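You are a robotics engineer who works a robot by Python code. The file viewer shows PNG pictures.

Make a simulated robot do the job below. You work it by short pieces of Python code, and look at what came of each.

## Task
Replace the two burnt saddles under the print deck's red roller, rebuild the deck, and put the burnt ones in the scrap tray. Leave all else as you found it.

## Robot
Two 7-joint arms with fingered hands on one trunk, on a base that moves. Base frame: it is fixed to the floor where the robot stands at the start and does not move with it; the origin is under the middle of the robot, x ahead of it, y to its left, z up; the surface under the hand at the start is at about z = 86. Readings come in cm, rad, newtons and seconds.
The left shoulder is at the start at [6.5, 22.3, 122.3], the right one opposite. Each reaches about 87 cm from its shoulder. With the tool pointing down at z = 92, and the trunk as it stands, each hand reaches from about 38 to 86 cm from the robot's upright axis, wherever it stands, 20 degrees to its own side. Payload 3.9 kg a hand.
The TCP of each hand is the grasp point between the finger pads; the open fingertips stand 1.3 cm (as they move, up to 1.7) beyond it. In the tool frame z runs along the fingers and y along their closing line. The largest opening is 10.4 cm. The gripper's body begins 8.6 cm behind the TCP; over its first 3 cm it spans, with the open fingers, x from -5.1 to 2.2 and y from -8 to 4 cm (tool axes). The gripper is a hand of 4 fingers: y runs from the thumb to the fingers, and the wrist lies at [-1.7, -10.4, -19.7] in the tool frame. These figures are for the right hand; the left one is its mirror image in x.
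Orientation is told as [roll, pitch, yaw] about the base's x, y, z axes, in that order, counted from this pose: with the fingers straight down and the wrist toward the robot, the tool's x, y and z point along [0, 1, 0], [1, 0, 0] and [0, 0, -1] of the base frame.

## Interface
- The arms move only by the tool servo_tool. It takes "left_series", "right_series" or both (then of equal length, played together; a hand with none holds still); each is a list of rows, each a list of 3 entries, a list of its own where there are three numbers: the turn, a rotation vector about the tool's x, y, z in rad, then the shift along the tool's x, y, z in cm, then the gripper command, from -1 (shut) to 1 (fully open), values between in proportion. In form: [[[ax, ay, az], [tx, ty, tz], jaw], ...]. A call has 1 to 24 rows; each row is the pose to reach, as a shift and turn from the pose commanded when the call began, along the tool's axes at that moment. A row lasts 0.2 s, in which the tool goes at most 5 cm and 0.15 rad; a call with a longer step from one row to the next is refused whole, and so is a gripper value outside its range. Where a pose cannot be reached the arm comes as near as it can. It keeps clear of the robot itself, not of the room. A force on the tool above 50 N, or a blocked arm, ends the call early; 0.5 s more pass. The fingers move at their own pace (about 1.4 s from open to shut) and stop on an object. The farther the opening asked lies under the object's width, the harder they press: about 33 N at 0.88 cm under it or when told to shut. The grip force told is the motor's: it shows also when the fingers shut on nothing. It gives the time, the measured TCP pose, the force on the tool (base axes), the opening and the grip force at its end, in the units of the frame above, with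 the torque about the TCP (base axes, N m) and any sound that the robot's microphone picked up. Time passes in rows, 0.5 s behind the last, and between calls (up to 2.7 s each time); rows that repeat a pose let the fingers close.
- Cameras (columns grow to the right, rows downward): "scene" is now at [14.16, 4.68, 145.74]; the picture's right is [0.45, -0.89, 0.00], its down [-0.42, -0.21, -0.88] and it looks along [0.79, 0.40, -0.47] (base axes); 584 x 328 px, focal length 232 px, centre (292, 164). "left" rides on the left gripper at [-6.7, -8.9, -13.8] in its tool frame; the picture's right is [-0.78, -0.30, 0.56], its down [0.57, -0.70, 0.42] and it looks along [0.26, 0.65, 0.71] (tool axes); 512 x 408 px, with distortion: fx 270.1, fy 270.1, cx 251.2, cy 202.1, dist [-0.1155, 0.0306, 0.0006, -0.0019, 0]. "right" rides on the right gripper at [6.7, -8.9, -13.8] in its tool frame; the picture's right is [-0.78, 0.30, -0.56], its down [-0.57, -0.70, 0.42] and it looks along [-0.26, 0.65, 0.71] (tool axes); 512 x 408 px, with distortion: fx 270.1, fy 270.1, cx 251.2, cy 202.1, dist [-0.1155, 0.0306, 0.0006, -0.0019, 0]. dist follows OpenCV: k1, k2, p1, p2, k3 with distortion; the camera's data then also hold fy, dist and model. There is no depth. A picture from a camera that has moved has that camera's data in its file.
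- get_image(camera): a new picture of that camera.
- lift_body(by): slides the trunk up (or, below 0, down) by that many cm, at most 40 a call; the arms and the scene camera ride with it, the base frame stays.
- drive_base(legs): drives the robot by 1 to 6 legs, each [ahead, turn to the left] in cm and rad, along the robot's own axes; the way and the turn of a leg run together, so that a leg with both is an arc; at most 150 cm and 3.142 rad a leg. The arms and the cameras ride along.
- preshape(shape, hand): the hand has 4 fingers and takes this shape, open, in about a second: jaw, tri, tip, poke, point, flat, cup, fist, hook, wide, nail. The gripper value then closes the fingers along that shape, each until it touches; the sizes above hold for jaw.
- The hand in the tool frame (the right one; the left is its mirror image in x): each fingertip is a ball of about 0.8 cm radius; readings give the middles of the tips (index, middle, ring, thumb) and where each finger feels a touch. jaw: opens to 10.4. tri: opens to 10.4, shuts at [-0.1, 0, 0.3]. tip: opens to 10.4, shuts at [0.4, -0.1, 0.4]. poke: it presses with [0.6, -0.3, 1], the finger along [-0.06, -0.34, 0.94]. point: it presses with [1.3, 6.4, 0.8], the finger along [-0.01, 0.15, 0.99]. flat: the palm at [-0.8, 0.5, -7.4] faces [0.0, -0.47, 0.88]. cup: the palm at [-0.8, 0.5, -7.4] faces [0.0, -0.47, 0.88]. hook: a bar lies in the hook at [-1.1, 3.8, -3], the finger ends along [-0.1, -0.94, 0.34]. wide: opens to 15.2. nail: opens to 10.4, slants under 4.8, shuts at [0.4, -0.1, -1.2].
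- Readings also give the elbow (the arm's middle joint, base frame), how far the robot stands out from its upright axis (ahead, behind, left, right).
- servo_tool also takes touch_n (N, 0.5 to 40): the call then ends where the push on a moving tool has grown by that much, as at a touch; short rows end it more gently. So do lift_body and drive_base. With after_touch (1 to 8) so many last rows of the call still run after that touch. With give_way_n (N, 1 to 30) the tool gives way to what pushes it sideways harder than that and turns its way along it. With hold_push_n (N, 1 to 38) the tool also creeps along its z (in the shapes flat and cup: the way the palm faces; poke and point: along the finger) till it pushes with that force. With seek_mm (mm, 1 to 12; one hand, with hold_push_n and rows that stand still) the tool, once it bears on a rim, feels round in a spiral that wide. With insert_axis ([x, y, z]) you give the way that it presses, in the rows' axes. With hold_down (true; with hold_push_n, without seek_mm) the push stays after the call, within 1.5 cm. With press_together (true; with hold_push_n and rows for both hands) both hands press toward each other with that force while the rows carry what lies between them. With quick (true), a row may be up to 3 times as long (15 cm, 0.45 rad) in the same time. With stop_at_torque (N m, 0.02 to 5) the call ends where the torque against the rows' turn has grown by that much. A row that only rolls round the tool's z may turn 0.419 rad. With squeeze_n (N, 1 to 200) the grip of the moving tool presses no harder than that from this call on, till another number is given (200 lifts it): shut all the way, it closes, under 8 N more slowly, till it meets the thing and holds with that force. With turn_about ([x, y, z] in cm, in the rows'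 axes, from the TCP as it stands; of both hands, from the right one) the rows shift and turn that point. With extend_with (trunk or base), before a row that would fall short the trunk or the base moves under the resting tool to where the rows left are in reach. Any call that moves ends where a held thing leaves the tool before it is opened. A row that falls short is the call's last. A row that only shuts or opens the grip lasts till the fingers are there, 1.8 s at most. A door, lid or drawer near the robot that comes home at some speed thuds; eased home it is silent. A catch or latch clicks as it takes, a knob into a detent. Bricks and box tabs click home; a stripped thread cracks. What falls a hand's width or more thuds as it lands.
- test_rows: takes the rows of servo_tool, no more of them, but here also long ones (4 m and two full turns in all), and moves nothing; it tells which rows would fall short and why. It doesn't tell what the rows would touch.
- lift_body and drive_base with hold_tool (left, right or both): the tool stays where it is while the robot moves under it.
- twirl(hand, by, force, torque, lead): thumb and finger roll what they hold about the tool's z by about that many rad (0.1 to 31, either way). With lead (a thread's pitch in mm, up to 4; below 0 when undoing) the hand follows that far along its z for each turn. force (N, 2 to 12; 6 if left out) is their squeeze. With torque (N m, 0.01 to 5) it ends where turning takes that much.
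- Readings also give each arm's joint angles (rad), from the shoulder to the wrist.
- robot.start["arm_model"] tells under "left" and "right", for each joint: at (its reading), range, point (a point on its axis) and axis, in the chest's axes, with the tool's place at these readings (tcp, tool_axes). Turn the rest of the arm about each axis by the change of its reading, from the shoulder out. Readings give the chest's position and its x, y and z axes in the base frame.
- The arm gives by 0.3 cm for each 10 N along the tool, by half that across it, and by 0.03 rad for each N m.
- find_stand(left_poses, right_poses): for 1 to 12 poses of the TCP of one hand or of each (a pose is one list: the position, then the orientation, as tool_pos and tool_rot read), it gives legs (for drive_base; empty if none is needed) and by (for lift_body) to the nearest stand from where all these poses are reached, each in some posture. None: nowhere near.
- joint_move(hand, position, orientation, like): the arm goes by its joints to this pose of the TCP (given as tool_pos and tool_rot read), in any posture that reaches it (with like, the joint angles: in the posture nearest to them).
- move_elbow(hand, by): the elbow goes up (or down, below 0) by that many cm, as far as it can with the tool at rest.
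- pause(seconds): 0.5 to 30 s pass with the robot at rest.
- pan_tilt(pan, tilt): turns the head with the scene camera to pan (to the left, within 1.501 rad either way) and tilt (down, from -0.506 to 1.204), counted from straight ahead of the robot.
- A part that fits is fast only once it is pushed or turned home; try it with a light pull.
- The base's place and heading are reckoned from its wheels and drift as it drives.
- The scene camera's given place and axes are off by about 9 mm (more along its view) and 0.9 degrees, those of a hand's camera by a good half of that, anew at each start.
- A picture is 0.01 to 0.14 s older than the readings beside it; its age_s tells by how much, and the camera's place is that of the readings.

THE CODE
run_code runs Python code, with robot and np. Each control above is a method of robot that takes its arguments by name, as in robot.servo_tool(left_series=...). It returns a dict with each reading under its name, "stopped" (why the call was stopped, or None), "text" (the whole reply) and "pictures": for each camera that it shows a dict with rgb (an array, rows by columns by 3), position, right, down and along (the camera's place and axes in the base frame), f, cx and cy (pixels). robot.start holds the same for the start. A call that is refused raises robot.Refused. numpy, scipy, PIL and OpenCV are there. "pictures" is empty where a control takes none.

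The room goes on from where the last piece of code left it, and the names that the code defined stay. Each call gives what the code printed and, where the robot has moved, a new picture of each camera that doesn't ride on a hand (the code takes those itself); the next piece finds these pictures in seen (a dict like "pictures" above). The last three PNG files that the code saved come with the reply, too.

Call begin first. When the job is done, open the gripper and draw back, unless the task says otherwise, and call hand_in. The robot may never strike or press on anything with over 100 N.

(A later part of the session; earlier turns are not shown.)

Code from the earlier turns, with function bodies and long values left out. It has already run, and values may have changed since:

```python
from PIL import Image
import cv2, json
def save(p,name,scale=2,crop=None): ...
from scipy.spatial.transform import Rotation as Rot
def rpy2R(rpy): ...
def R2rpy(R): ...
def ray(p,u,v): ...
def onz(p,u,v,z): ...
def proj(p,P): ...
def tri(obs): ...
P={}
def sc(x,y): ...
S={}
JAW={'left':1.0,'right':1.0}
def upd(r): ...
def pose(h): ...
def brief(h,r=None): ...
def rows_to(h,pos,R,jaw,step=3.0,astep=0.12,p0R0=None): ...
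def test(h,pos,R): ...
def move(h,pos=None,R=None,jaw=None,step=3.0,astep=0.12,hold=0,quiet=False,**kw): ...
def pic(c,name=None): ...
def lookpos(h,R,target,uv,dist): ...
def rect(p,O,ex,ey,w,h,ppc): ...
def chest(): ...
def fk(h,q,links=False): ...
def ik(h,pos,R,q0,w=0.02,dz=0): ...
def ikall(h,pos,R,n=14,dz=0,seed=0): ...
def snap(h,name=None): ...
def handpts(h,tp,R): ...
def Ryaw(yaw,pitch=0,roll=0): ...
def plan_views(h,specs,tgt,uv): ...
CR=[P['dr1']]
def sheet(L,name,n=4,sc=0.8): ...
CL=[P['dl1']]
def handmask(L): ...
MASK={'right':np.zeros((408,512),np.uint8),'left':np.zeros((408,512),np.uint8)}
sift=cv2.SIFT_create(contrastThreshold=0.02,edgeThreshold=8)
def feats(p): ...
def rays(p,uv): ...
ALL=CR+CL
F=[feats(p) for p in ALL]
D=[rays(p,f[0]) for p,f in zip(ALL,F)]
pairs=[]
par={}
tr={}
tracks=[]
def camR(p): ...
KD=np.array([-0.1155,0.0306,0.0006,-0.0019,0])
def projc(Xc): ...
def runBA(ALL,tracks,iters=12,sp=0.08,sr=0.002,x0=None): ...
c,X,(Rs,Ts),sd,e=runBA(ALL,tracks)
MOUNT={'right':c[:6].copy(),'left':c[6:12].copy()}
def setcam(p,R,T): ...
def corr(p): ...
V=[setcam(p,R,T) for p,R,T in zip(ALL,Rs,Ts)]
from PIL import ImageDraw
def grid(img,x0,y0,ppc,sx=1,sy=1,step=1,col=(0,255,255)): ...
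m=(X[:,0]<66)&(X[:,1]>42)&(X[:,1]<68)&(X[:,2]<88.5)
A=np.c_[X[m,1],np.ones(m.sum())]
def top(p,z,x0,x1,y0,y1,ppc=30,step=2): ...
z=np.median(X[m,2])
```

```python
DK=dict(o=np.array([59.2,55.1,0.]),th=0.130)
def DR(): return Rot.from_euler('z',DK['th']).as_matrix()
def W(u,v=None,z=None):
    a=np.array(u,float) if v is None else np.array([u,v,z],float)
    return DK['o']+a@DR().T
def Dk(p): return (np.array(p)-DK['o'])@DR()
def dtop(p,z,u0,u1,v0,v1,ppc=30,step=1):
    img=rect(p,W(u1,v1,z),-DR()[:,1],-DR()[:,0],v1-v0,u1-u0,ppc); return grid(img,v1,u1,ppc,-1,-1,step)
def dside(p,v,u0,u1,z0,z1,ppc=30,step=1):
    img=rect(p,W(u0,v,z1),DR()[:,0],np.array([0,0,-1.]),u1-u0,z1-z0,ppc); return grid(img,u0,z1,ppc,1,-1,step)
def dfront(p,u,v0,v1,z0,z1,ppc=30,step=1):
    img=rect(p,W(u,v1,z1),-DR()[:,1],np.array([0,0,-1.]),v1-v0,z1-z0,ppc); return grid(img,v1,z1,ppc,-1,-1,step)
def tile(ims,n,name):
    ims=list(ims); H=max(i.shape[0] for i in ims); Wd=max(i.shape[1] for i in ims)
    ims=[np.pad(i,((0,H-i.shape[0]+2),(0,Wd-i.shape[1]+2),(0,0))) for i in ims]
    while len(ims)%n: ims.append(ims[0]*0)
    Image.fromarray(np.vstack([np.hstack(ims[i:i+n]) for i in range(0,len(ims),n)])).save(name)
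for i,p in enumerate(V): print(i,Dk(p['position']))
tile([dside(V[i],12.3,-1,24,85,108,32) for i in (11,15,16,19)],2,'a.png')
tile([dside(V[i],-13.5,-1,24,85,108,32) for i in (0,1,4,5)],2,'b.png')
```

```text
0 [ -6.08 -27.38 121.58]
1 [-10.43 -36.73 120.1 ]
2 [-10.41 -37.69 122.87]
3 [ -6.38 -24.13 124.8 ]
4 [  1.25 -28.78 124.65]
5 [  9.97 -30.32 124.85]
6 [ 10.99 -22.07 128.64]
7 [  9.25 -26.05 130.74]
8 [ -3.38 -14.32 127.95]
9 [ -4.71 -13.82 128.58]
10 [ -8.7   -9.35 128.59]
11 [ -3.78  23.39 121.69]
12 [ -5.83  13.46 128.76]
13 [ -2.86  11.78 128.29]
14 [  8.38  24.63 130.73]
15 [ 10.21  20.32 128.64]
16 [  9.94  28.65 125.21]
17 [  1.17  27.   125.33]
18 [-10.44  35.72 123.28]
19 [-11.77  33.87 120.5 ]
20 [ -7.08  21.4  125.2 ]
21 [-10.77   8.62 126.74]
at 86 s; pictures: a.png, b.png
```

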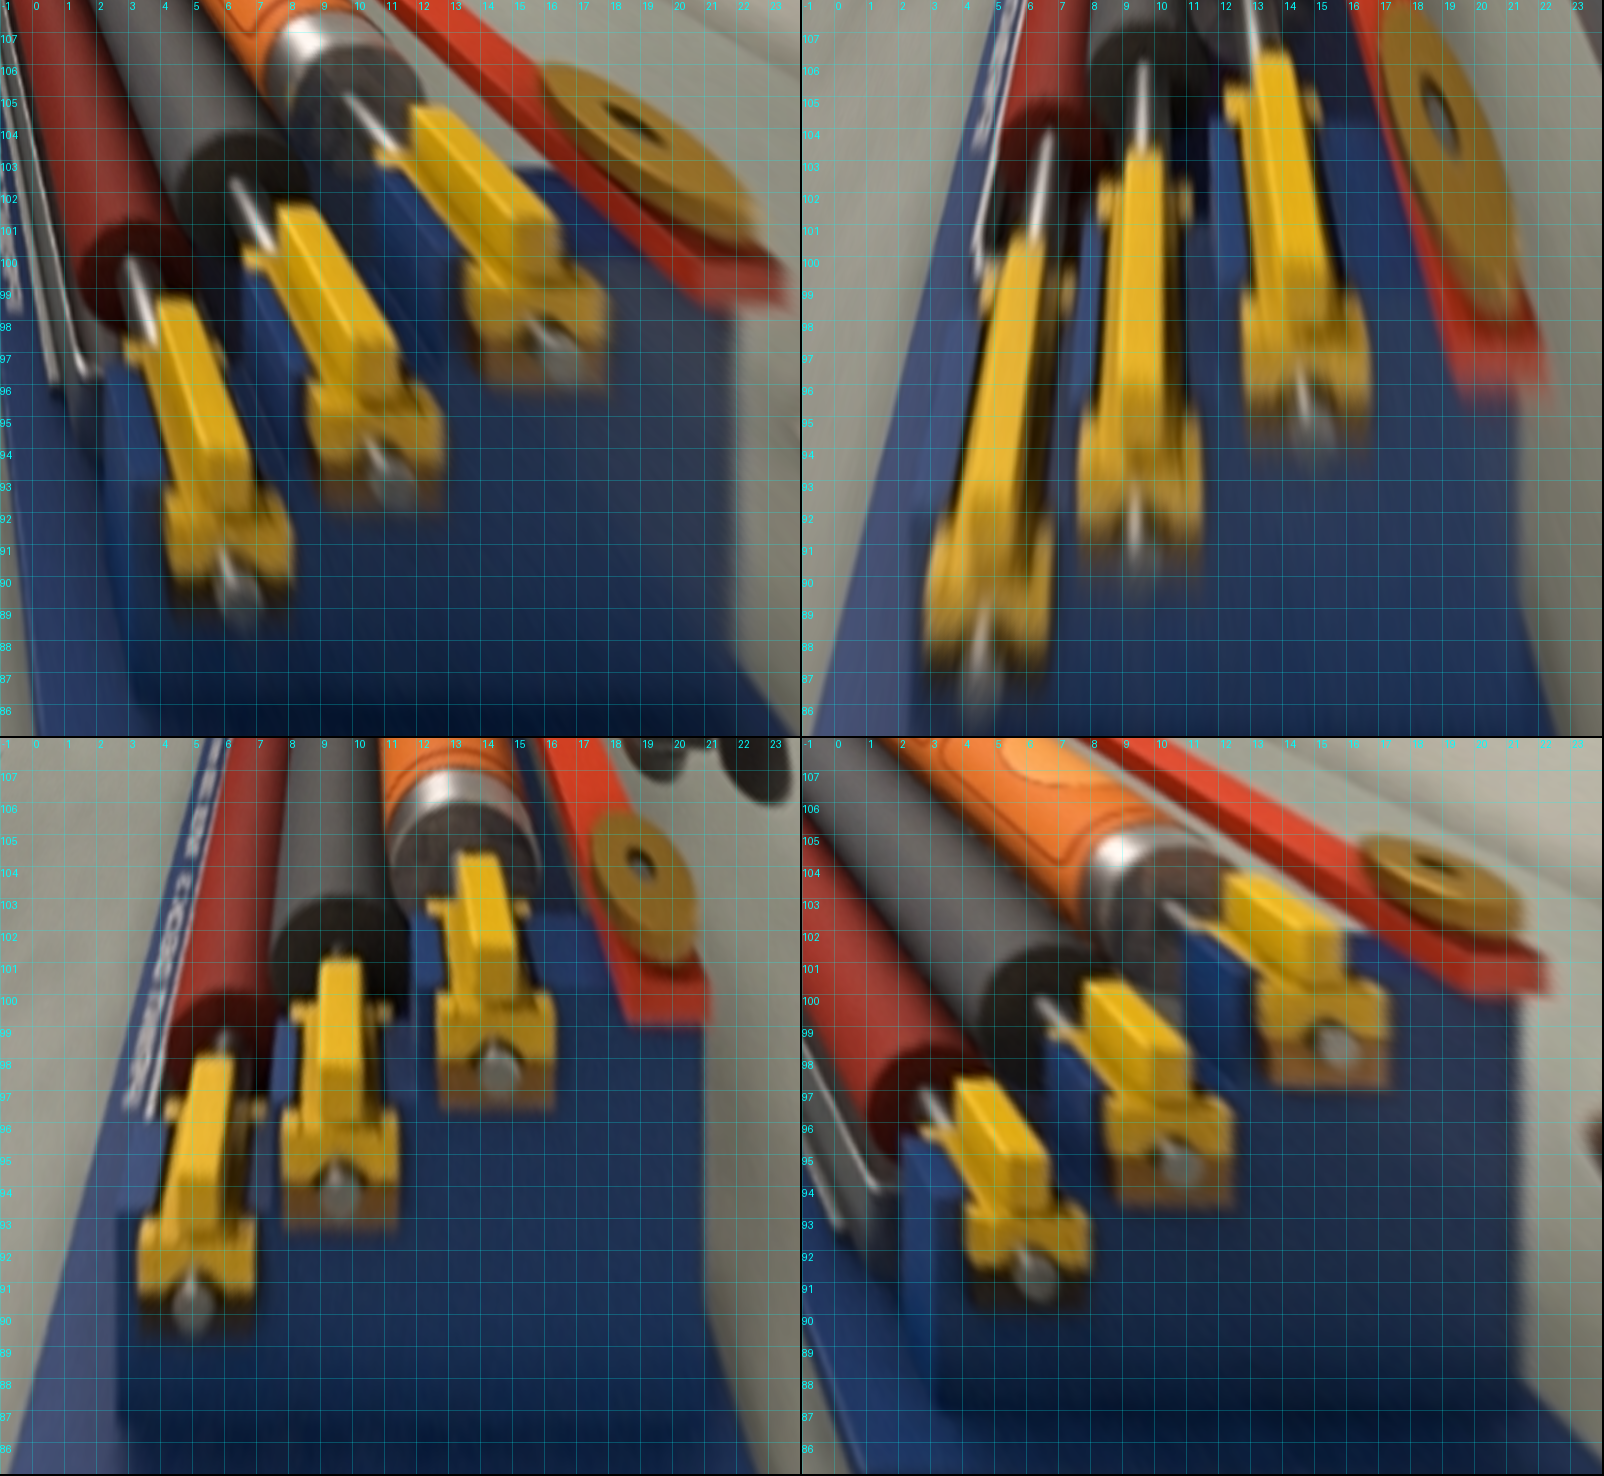

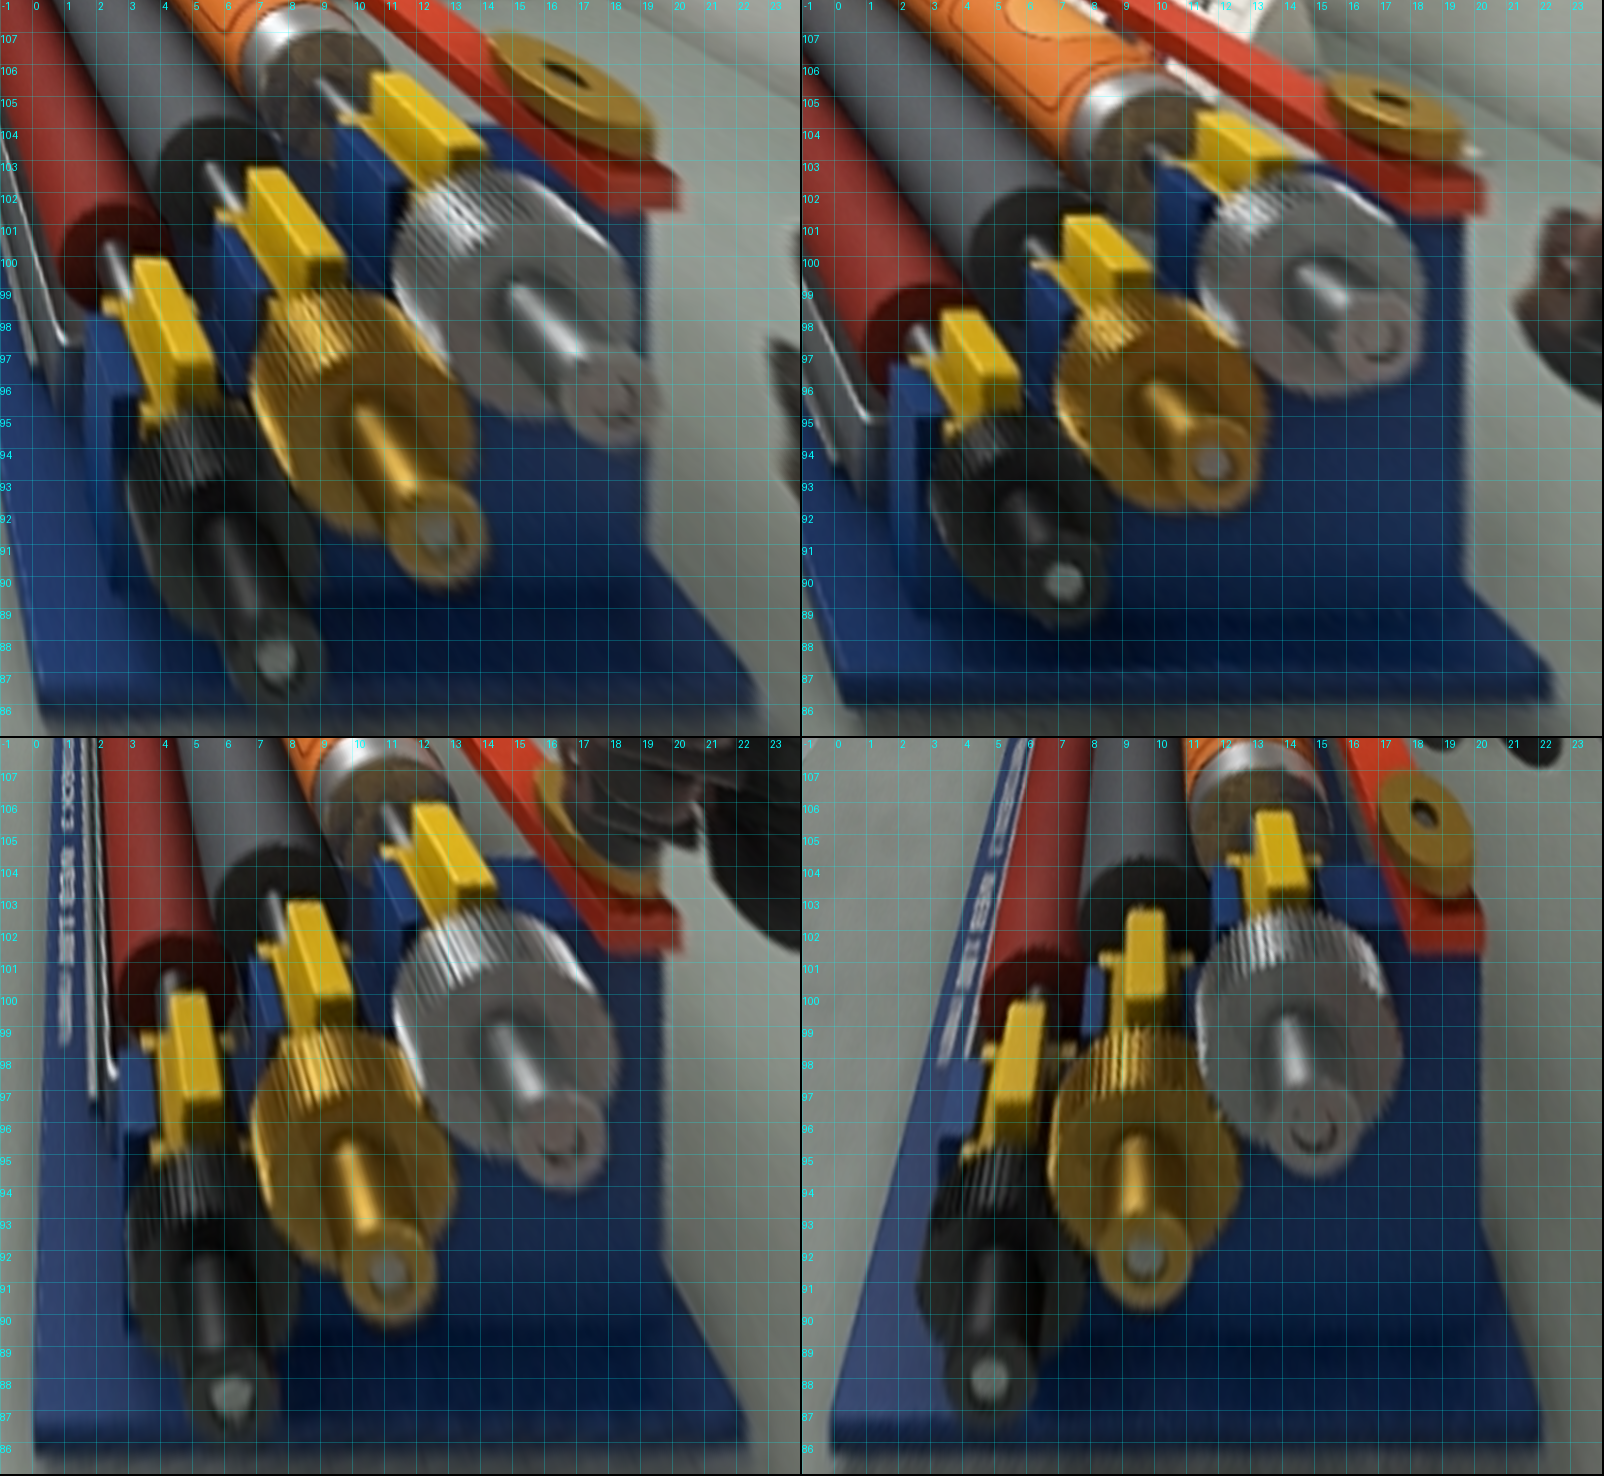

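```python
def trip(obs):
    A=np.zeros((3,3));b=np.zeros(3);rs=[]
    for p,Pw in obs:
        o=p['position']; d=Pw-o; d=d/np.linalg.norm(d); M=np.eye(3)-np.outer(d,d);A+=M;b+=M@o;rs.append((o,M))
    X=np.linalg.solve(A,b); return Dk(X),[round(float(np.linalg.norm(M@(X-o))),2) for o,M in rs]
def ts(v,L): return trip([(V[i],W(u,v,z)) for i,u,z in L])
for n,v,L in [('redL',12.3,[(11,6.45,89.45),(16,5.0,90.25),(19,6.3,91.3)]),
 ('greyL',12.3,[(11,11.2,93.1),(16,9.65,93.75),(19,10.8,94.8)]),
 ('orL',12.3,[(11,16.4,96.9),(16,14.6,97.6),(19,15.8,98.45)]),
 ('redR',-13.5,[(0,7.6,87.4),(1,7.15,89.8),(4,6.2,87.5),(5,4.85,88.0)]),
 ('greyR',-13.5,[(0,12.7,91.4),(1,11.8,93.55),(4,11.1,91.4),(5,9.65,91.8)]),
 ('orR',-13.5,[(0,18,95.6),(1,16.9,97.4),(4,16.5,95.45),(5,15,95.8)]),
 ('capL0 in',12.3,[(11,4.45,98.7),(15,5.9,100.6),(16,5.7,98.15),(19,4.4,97.35)]),
 ('capL0 out',12.3,[(11,6.1,94.0),(16,5.2,94.4),(19,6.0,95.0)]),
 ('capL1 in',12.3,[(11,8.2,101.6),(15,9.65,103.35),(16,9.65,101.15),(19,8.4,100.45)]),
 ('capL2 in',12.3,[(11,12.4,104.7),(15,13.7,106.4),(16,13.95,104.45),(19,12.8,103.8)]),
 ('capR0 in',-13.5,[(0,3.75,99.95),(1,3.95,98.3),(4,4.85,100.1),(5,6.0,99.8)]),
 ('capR0 out',-13.5,[(0,5.1,96.75),(1,5.15,96.4),(4,5.3,96.7),(5,5.4,96.7)]),
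 ('capR1 in',-13.5,[(0,7.25,102.8),(1,7.75,101.3),(4,8.5,102.9),(5,9.7,102.7)]),
 ('capR2 in',-13.5,[(0,11.15,105.75),(1,11.9,104.5),(4,12.45,106.0),(5,13.75,105.75)]),
 ('nutL',12.3,[(11,18.8,104.2),(15,18.8,104.5),(16,19.1,104.15),(19,18.85,104.1)]),
 ('nutR',-13.5,[(0,16.6,105.7),(1,17.4,104.85),(5,18.45,105.6)]),
 ]: print(n,*ts(v,L))
```

```text
redL [ 5.36 13.47 92.84] [0.02, 0.04, 0.03]
greyL [ 9.65 13.46 96.09] [0.01, 0.06, 0.06]
orL [14.23 13.51 99.65] [0.06, 0.02, 0.04]
redR [  5.51 -15.62  92.62] [0.0, 0.03, 0.02, 0.02]
greyR [  9.71 -15.68  96.11] [0.05, 0.05, 0.02, 0.02]
orR [ 14.37 -15.62  99.5 ] [0.03, 0.02, 0.01, 0.02]
capL0 in [ 5.32 11.05 96.09] [0.06, 0.12, 0.06, 0.05]
capL0 out [ 5.42 13.04 95.85] [0.02, 0.02, 0.03]
capL1 in [ 9.6  11.01 99.26] [0.0, 0.04, 0.03, 0.01]
capL2 in [ 14.27  11.01 102.78] [0.04, 0.01, 0.02, 0.02]
capR0 in [  5.45 -11.04  96.1 ] [0.05, 0.07, 0.03, 0.04]
capR0 out [  5.35 -13.19  96.15] [0.03, 0.04, 0.03, 0.04]
capR1 in [  9.69 -10.98  99.33] [0.04, 0.06, 0.01, 0.04]
capR2 in [ 14.35 -10.92 102.81] [0.0, 0.04, 0.03, 0.02]
nutL [ 19.08  12.15 103.97] [0.01, 0.1, 0.09, 0.01]
nutR [ 19.24 -11.93 103.83] [0.04, 0.03, 0.03]
at 86 s; pictures: none, as the robot has not moved
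```

```python
DK['th']=0.134
tile([dside(V[i],12.75,1,22,90,105,38) for i in (16,17,18,19)],2,'a.png')
tile([dtop(V[13],94.6,1,13,7,16,55),dtop(V[13],98.0,5,17,7,16,55),dtop(V[15],101.5,10,22,7,16,55),dtop(V[8],94.6,1,13,-17,-8,55),dtop(V[8],98.0,5,17,-17,-8,55),dtop(V[6],101.5,10,22,-17,-8,55)],3,'b.png')
```

```text
at 86 s; pictures: a.png, b.png
```

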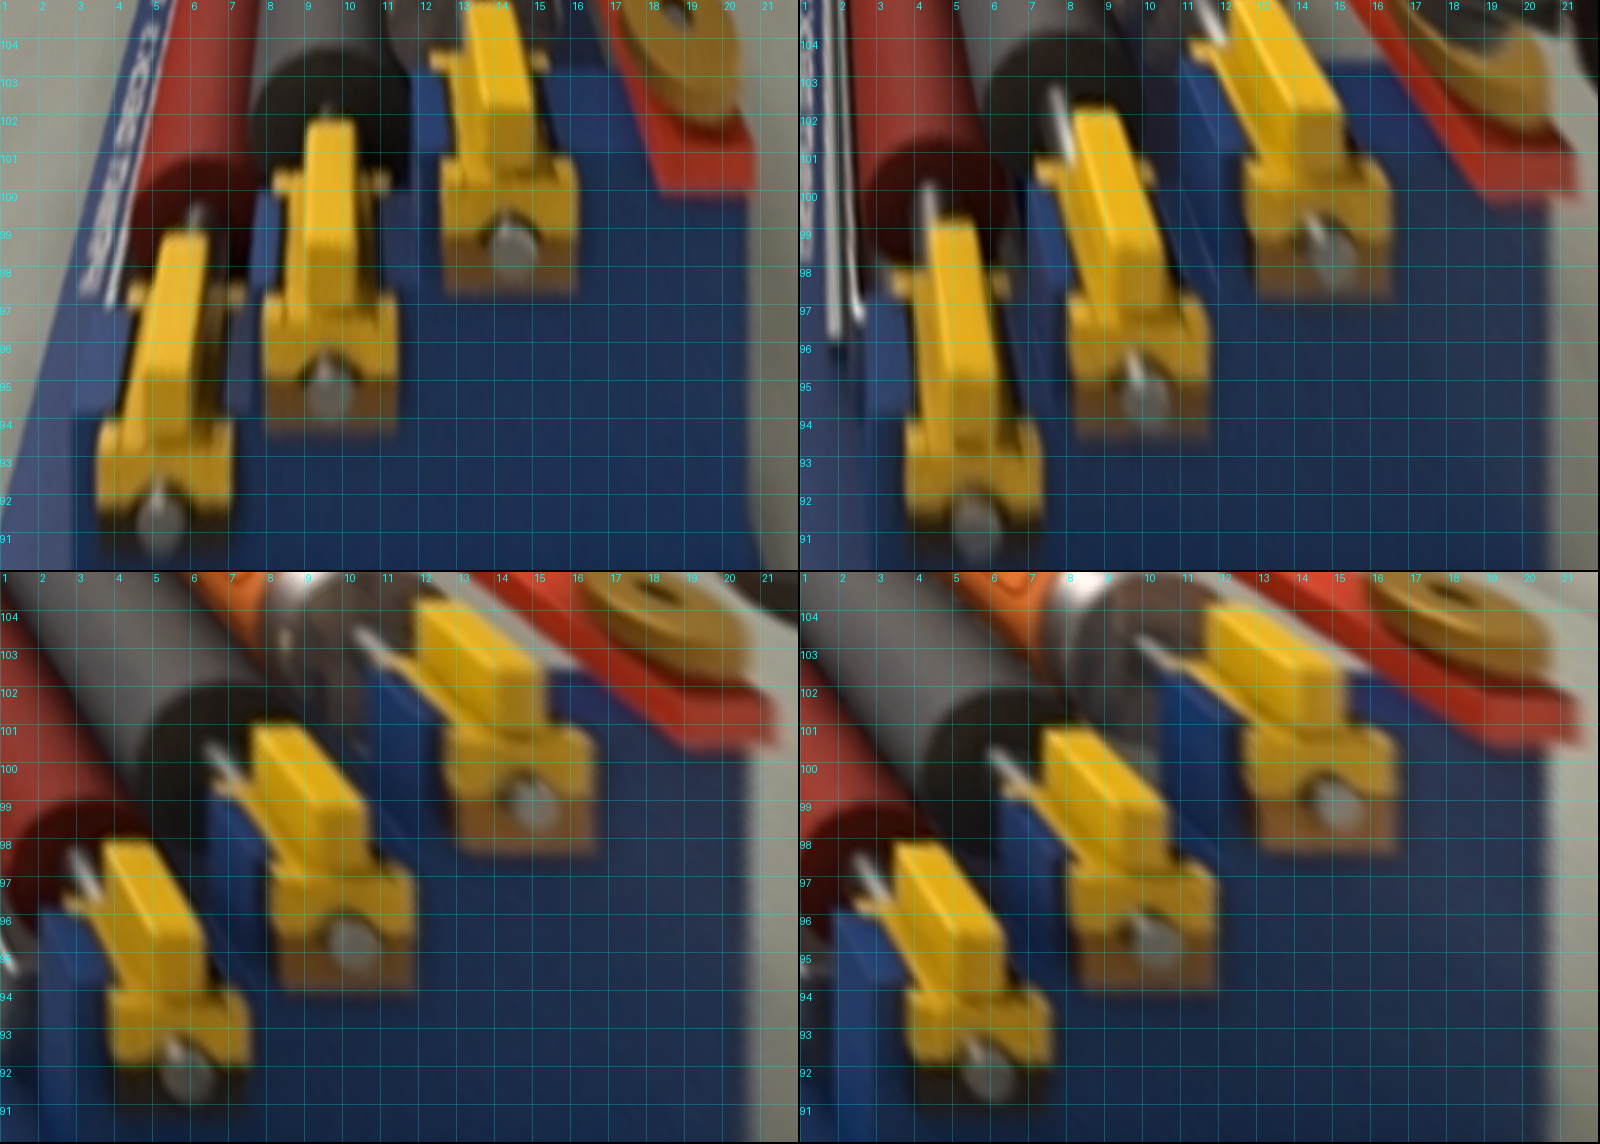

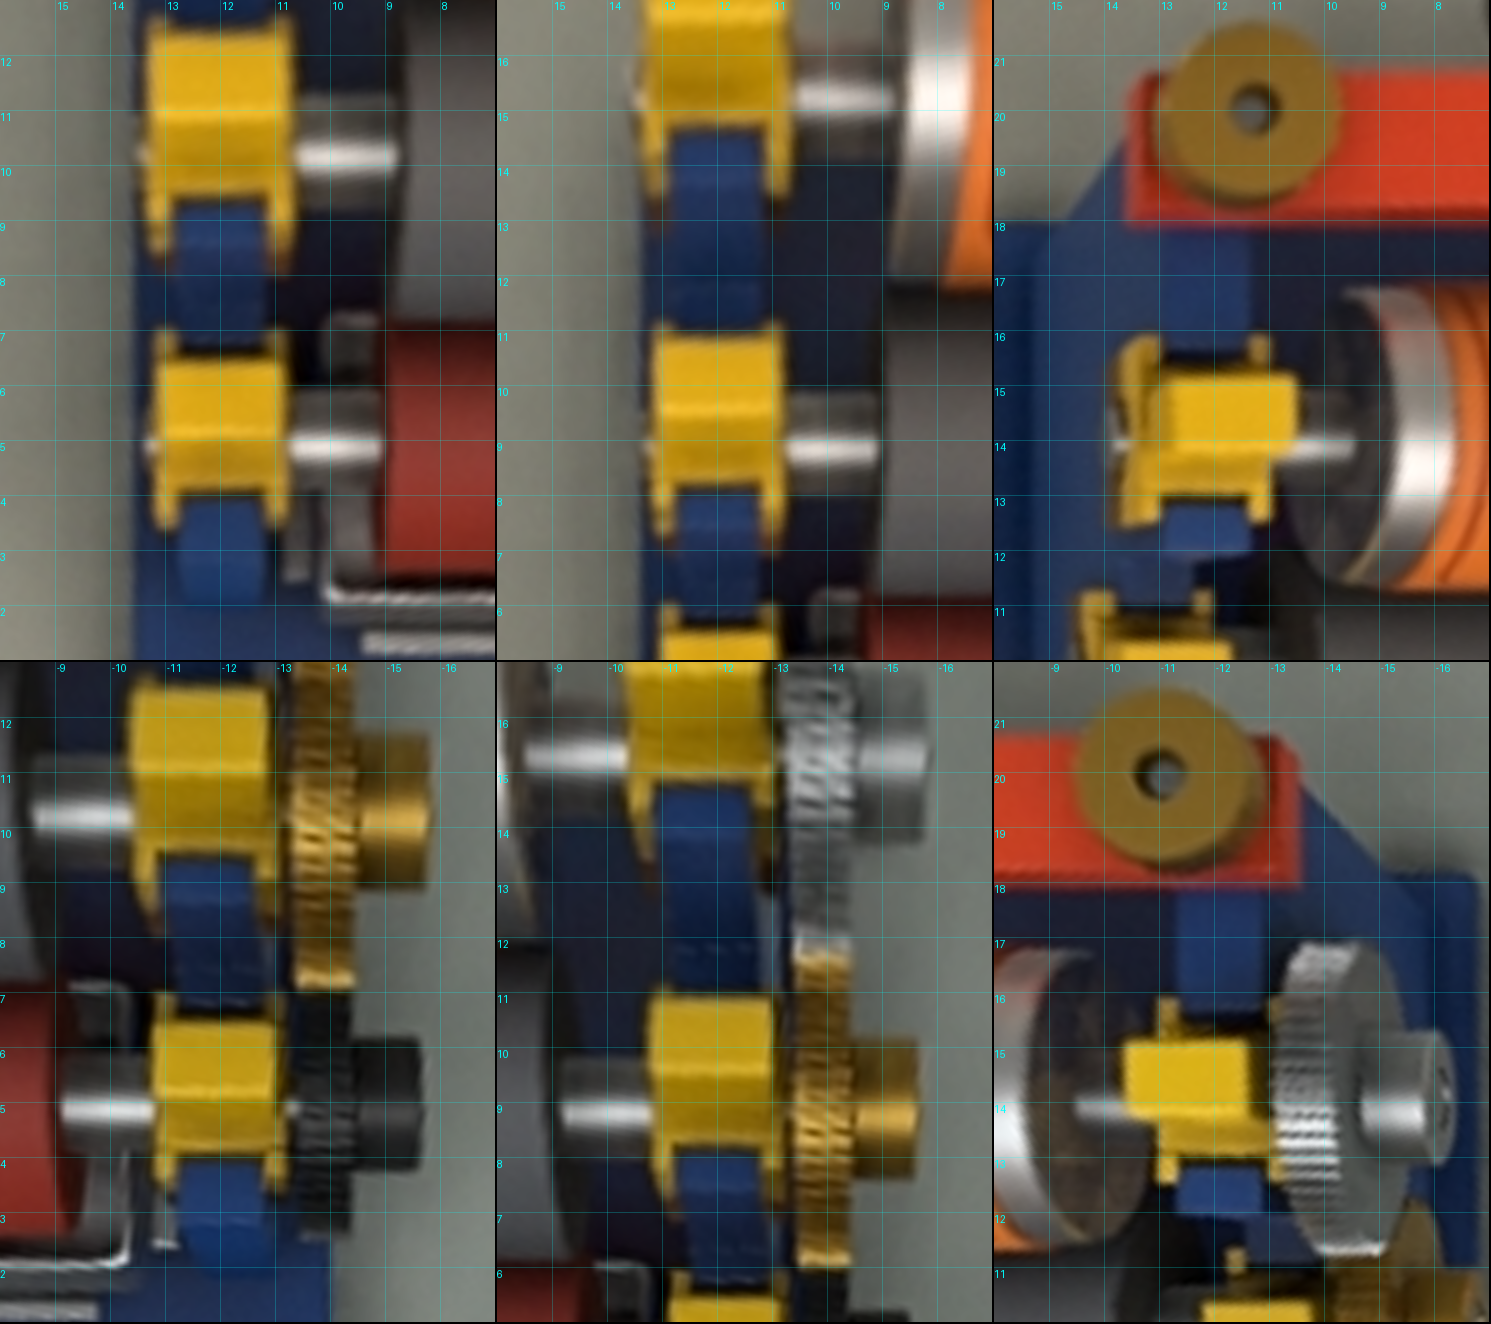

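```python
def grip(h,jaw,quiet=True,n=1,**kw):
    JAW[h]=jaw
    r=upd(robot.servo_tool(**{h+'_series':[[[0,0,0],[0,0,0],float(jaw)]]*n},**kw))
    if not quiet: brief(h)
    return r
ims=[]
for shp in ['jaw','tri','tip','nail']:
    upd(robot.preshape(shape=shp,hand='right'))
    for j in [0.2,-0.4,-0.75]:
        grip('right',j); print(shp,j,S['right_grip_width'],S['right_fingertips'])
        if j==-0.75: ims.append(pic('right'))
sheet(ims,'a.png',2,1.5)
```

```text
jaw 0.2 5.98 [[0.97, 3.67, 0.42], [-1.09, 3.83, 0.45], [-3.34, 3.87, -0.06], [-0.03, -3.75, 0.22]]
jaw -0.4 3.13 [[0.92, 2.1, 0.41], [-1.11, 2.32, 0.45], [-3.21, 2.43, 0.01], [-0.04, -2.09, 0.27]]
jaw -0.75 1.34 [[0.76, 1.11, 0.37], [-1.09, 1.18, 0.28], [-3.05, 1.44, -0.03], [0.15, -0.7, 0.05]]
tri 0.2 6.42 [[0.96, 3.96, 0.42], [-1.08, 3.99, 0.38], [-3.02, -0.77, -5.4], [0.16, -3.96, 0.36]]
tri -0.4 3.01 [[0.89, 2.26, 0.5], [-1.14, 2.29, 0.47], [-3.02, -0.77, -5.4], [-0.02, -2.39, 0.33]]
tri -0.75 1.44 [[0.84, 1.29, 0.36], [-1.02, 1.25, 0.31], [-2.98, -0.68, -5.5], [-0.02, -0.81, 0.04]]
tip 0.2 6.48 [[1.03, 3.9, 0.38], [-1.1, -0.46, -4.68], [-2.92, -0.71, -5.4], [-0.07, -3.76, 0.27]]
tip -0.4 3.29 [[0.85, 2.18, 0.38], [-1.09, -0.39, -4.5], [-2.92, -0.71, -5.4], [-0.03, -2.4, 0.29]]
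tip -0.75 1.4 [[0.69, 0.31, 0.04], [-1.03, -0.26, -4.87], [-3.05, -0.69, -5.73], [0.02, -0.78, -0.06]]
nail 0.2 6.46 [[0.97, 3.03, -0.22], [-1.12, -0.27, -4.69], [-3.07, -0.71, -5.52], [0.03, -3.29, -0.17]]
nail -0.4 3.08 [[0.9, 2.25, -1.21], [-1.16, -0.44, -4.61], [-2.96, -0.65, -5.38], [0.08, -2.49, -1.26]]
nail -0.75 1.21 [[0.78, 1.12, -1.15], [-1.06, -0.34, -4.57], [-3.01, -0.71, -5.51], [-0.03, -1.52, -1.34]]
at 107 s; pictures: scene, a.png
```

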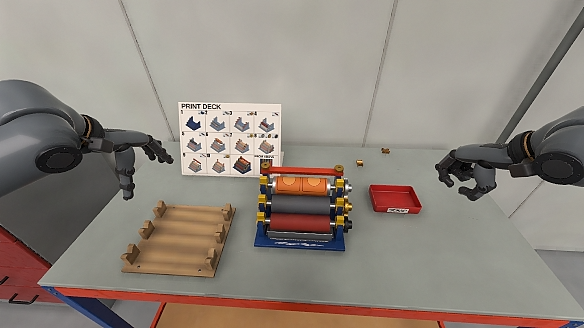

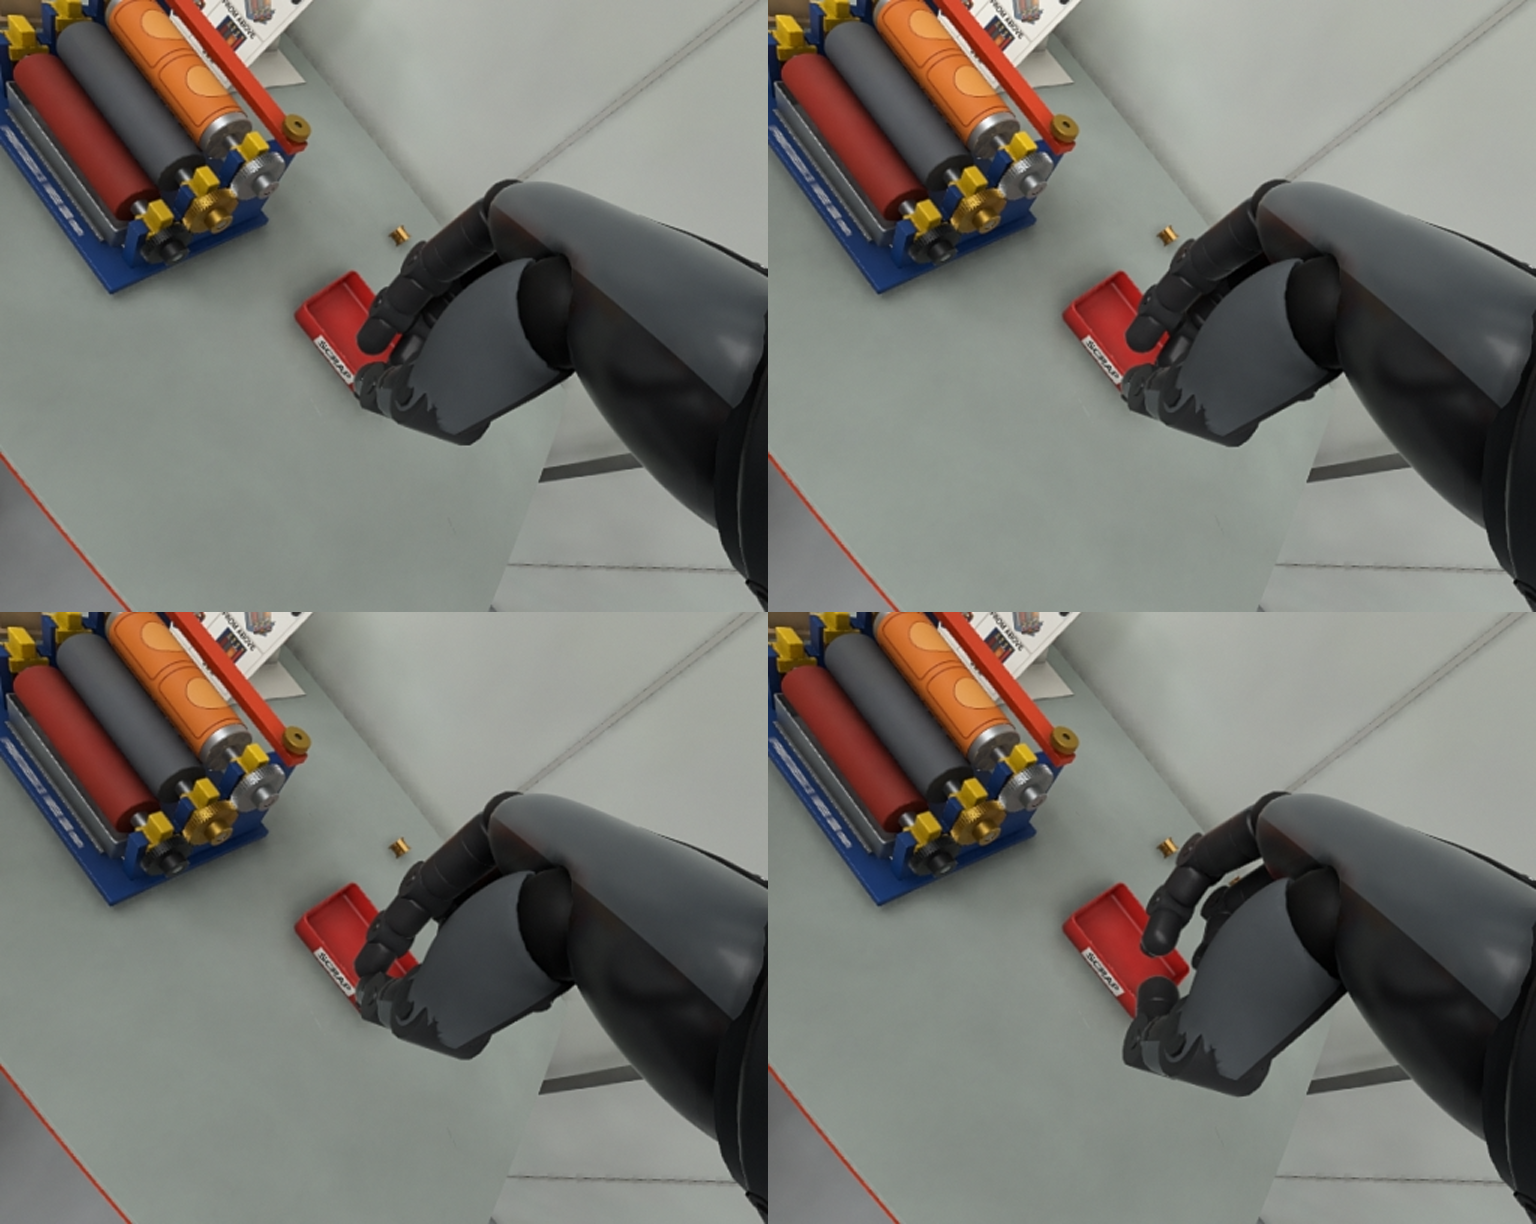

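```python
Rv=Rot.from_euler('z',0.2).as_matrix()@Rot.from_euler('y',0.45).as_matrix()@Ryaw(1.57)
print(Rv, test('right',[47,52,130],Rv))
```

```text
[[-0.88 -0.2  -0.43]
 [-0.18  0.98 -0.09]
 [ 0.43 -0.   -0.9 ]] every row is in reach
right fingertips at the last pose, as now bent (base frame): [[46.8, 53.0, 131.4], [50.2, 52.2, 133.7], [52.4, 52.3, 133.6], [48.1, 50.6, 131.2]]
at 107 s; pictures: scene
```

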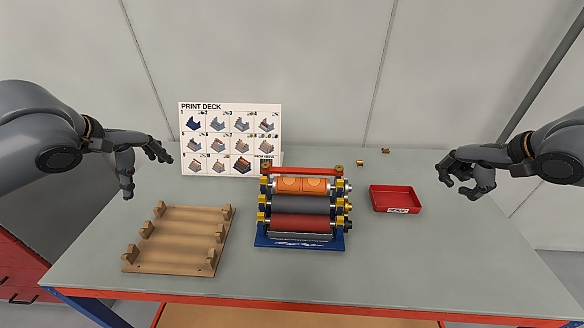

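```python
move('right',[45,52,131],Rv,step=4)
ims=[]
def toolview(p,h,x=0.4,ppc=26):
    tp,R=pose(h); return grid(rect(p,tp+R@[x,8,-12],-R[:,1],R[:,2],18,16,ppc),8,-12,ppc,-1,1,1)
for shp,js in [('tip',[-0.4,-0.7]),('nail',[-0.4,-0.7]),('jaw',[0.2,-0.7])]:
    upd(robot.preshape(shape=shp,hand='right'))
    for j in js:
        grip('right',j,n=6); print(shp,j,S['right_grip_width'],S['right_fingertips'])
        ims.append(toolview(pic('scene'),'right'))
tile(ims,3,'a.png')
```

```text
right pos [45.24, 52.07, 130.89] rot [0.45, 0.0, 1.774] F [-0.6, 0.4, -0.3] T [0.0, 0.02, 0.0] w 1.28 gf 0.0 stop None ["right joints allow a turn about the tool's z of: [3.142, -1.222]"]
tip -0.4 3.08 [[0.96, 2.2, 0.39], [-1.06, -0.34, -4.57], [-2.98, -0.68, -5.41], [0.02, -2.42, 0.25]]
tip -0.7 1.62 [[0.84, 1.56, 0.36], [-1.11, -0.22, -4.49], [-3.02, -0.71, -5.29], [-0.07, -1.73, 0.34]]
nail -0.4 3.22 [[0.97, 2.29, -1.2], [-1.11, -0.19, -4.57], [-2.99, -0.71, -5.46], [0.02, -2.32, -1.28]]
nail -0.7 1.43 [[0.8, 1.37, -1.2], [-1.11, -0.19, -4.57], [-2.99, -0.71, -5.46], [0.19, -1.69, -1.3]]
jaw 0.2 6.42 [[1.0, 3.87, 0.51], [-1.13, 3.95, 0.4], [-3.31, 4.05, 0.07], [-0.01, -4.02, 0.26]]
jaw -0.7 1.4 [[0.81, 1.54, 0.42], [-1.14, 1.55, 0.48], [-3.08, 1.61, 0.09], [-0.01, -1.57, 0.37]]
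at 127 s; pictures: scene, a.png
```

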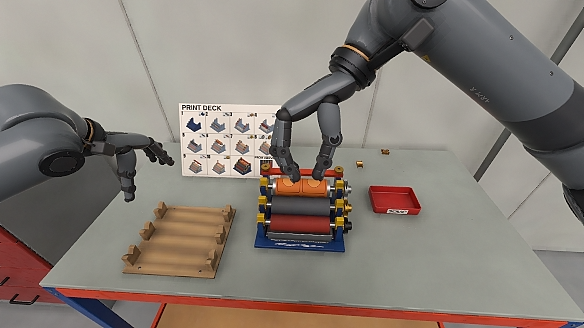

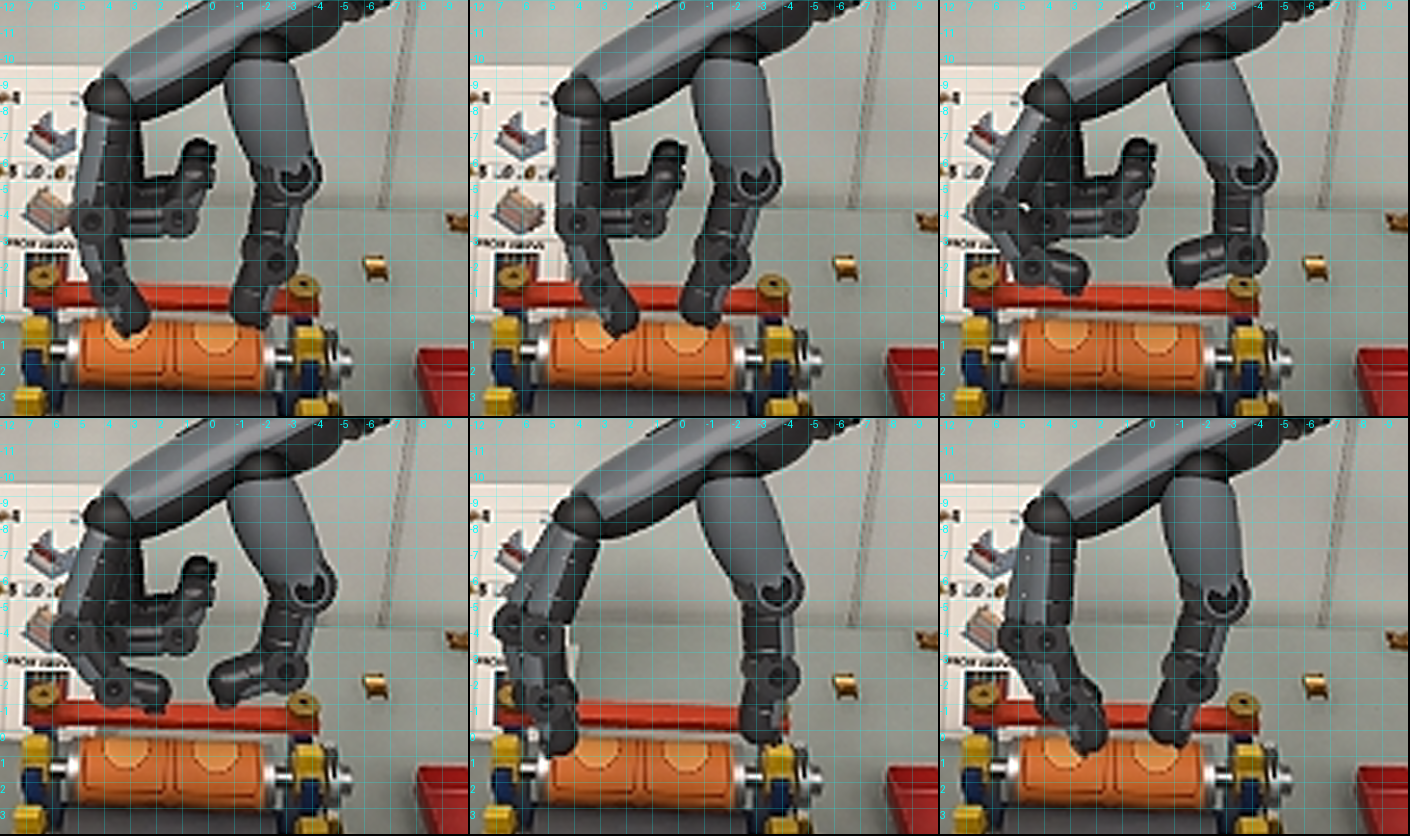

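```python
upd(robot.preshape(shape='tip',hand='right')); JAW['right']=1.0
R=Ryaw(1.0,0.45,0)
print(test('right',[48,25,116],R))
move('right',[48,25,116],R,step=4)
p=corr(snap('right')); P['down1']=p; save(p,'a.png',2)
ims=[]
for i in (4,5,6,7):
    ims.append(top(V[i],87.3,98,120,18,42,32,2))
tile(ims,2,'b.png')
```

```text
every row is in reach
right fingertips at the last pose, as now bent (base frame): [[49.7, 29.8, 113.3], [49.8, 25.7, 120.3], [51.4, 24.6, 121.1], [45.0, 20.3, 118.6]]
right pos [48.08, 24.86, 116.22] rot [0.004, 0.447, 0.996] F [-0.4, 0.1, -0.1] T [-0.05, 0.0, 0.0] w 9.74 gf 0.0 stop None ["right joints allow a turn about the tool's z of: [0.0, -3.316]"]
at 132 s; pictures: scene, a.png, b.png
```

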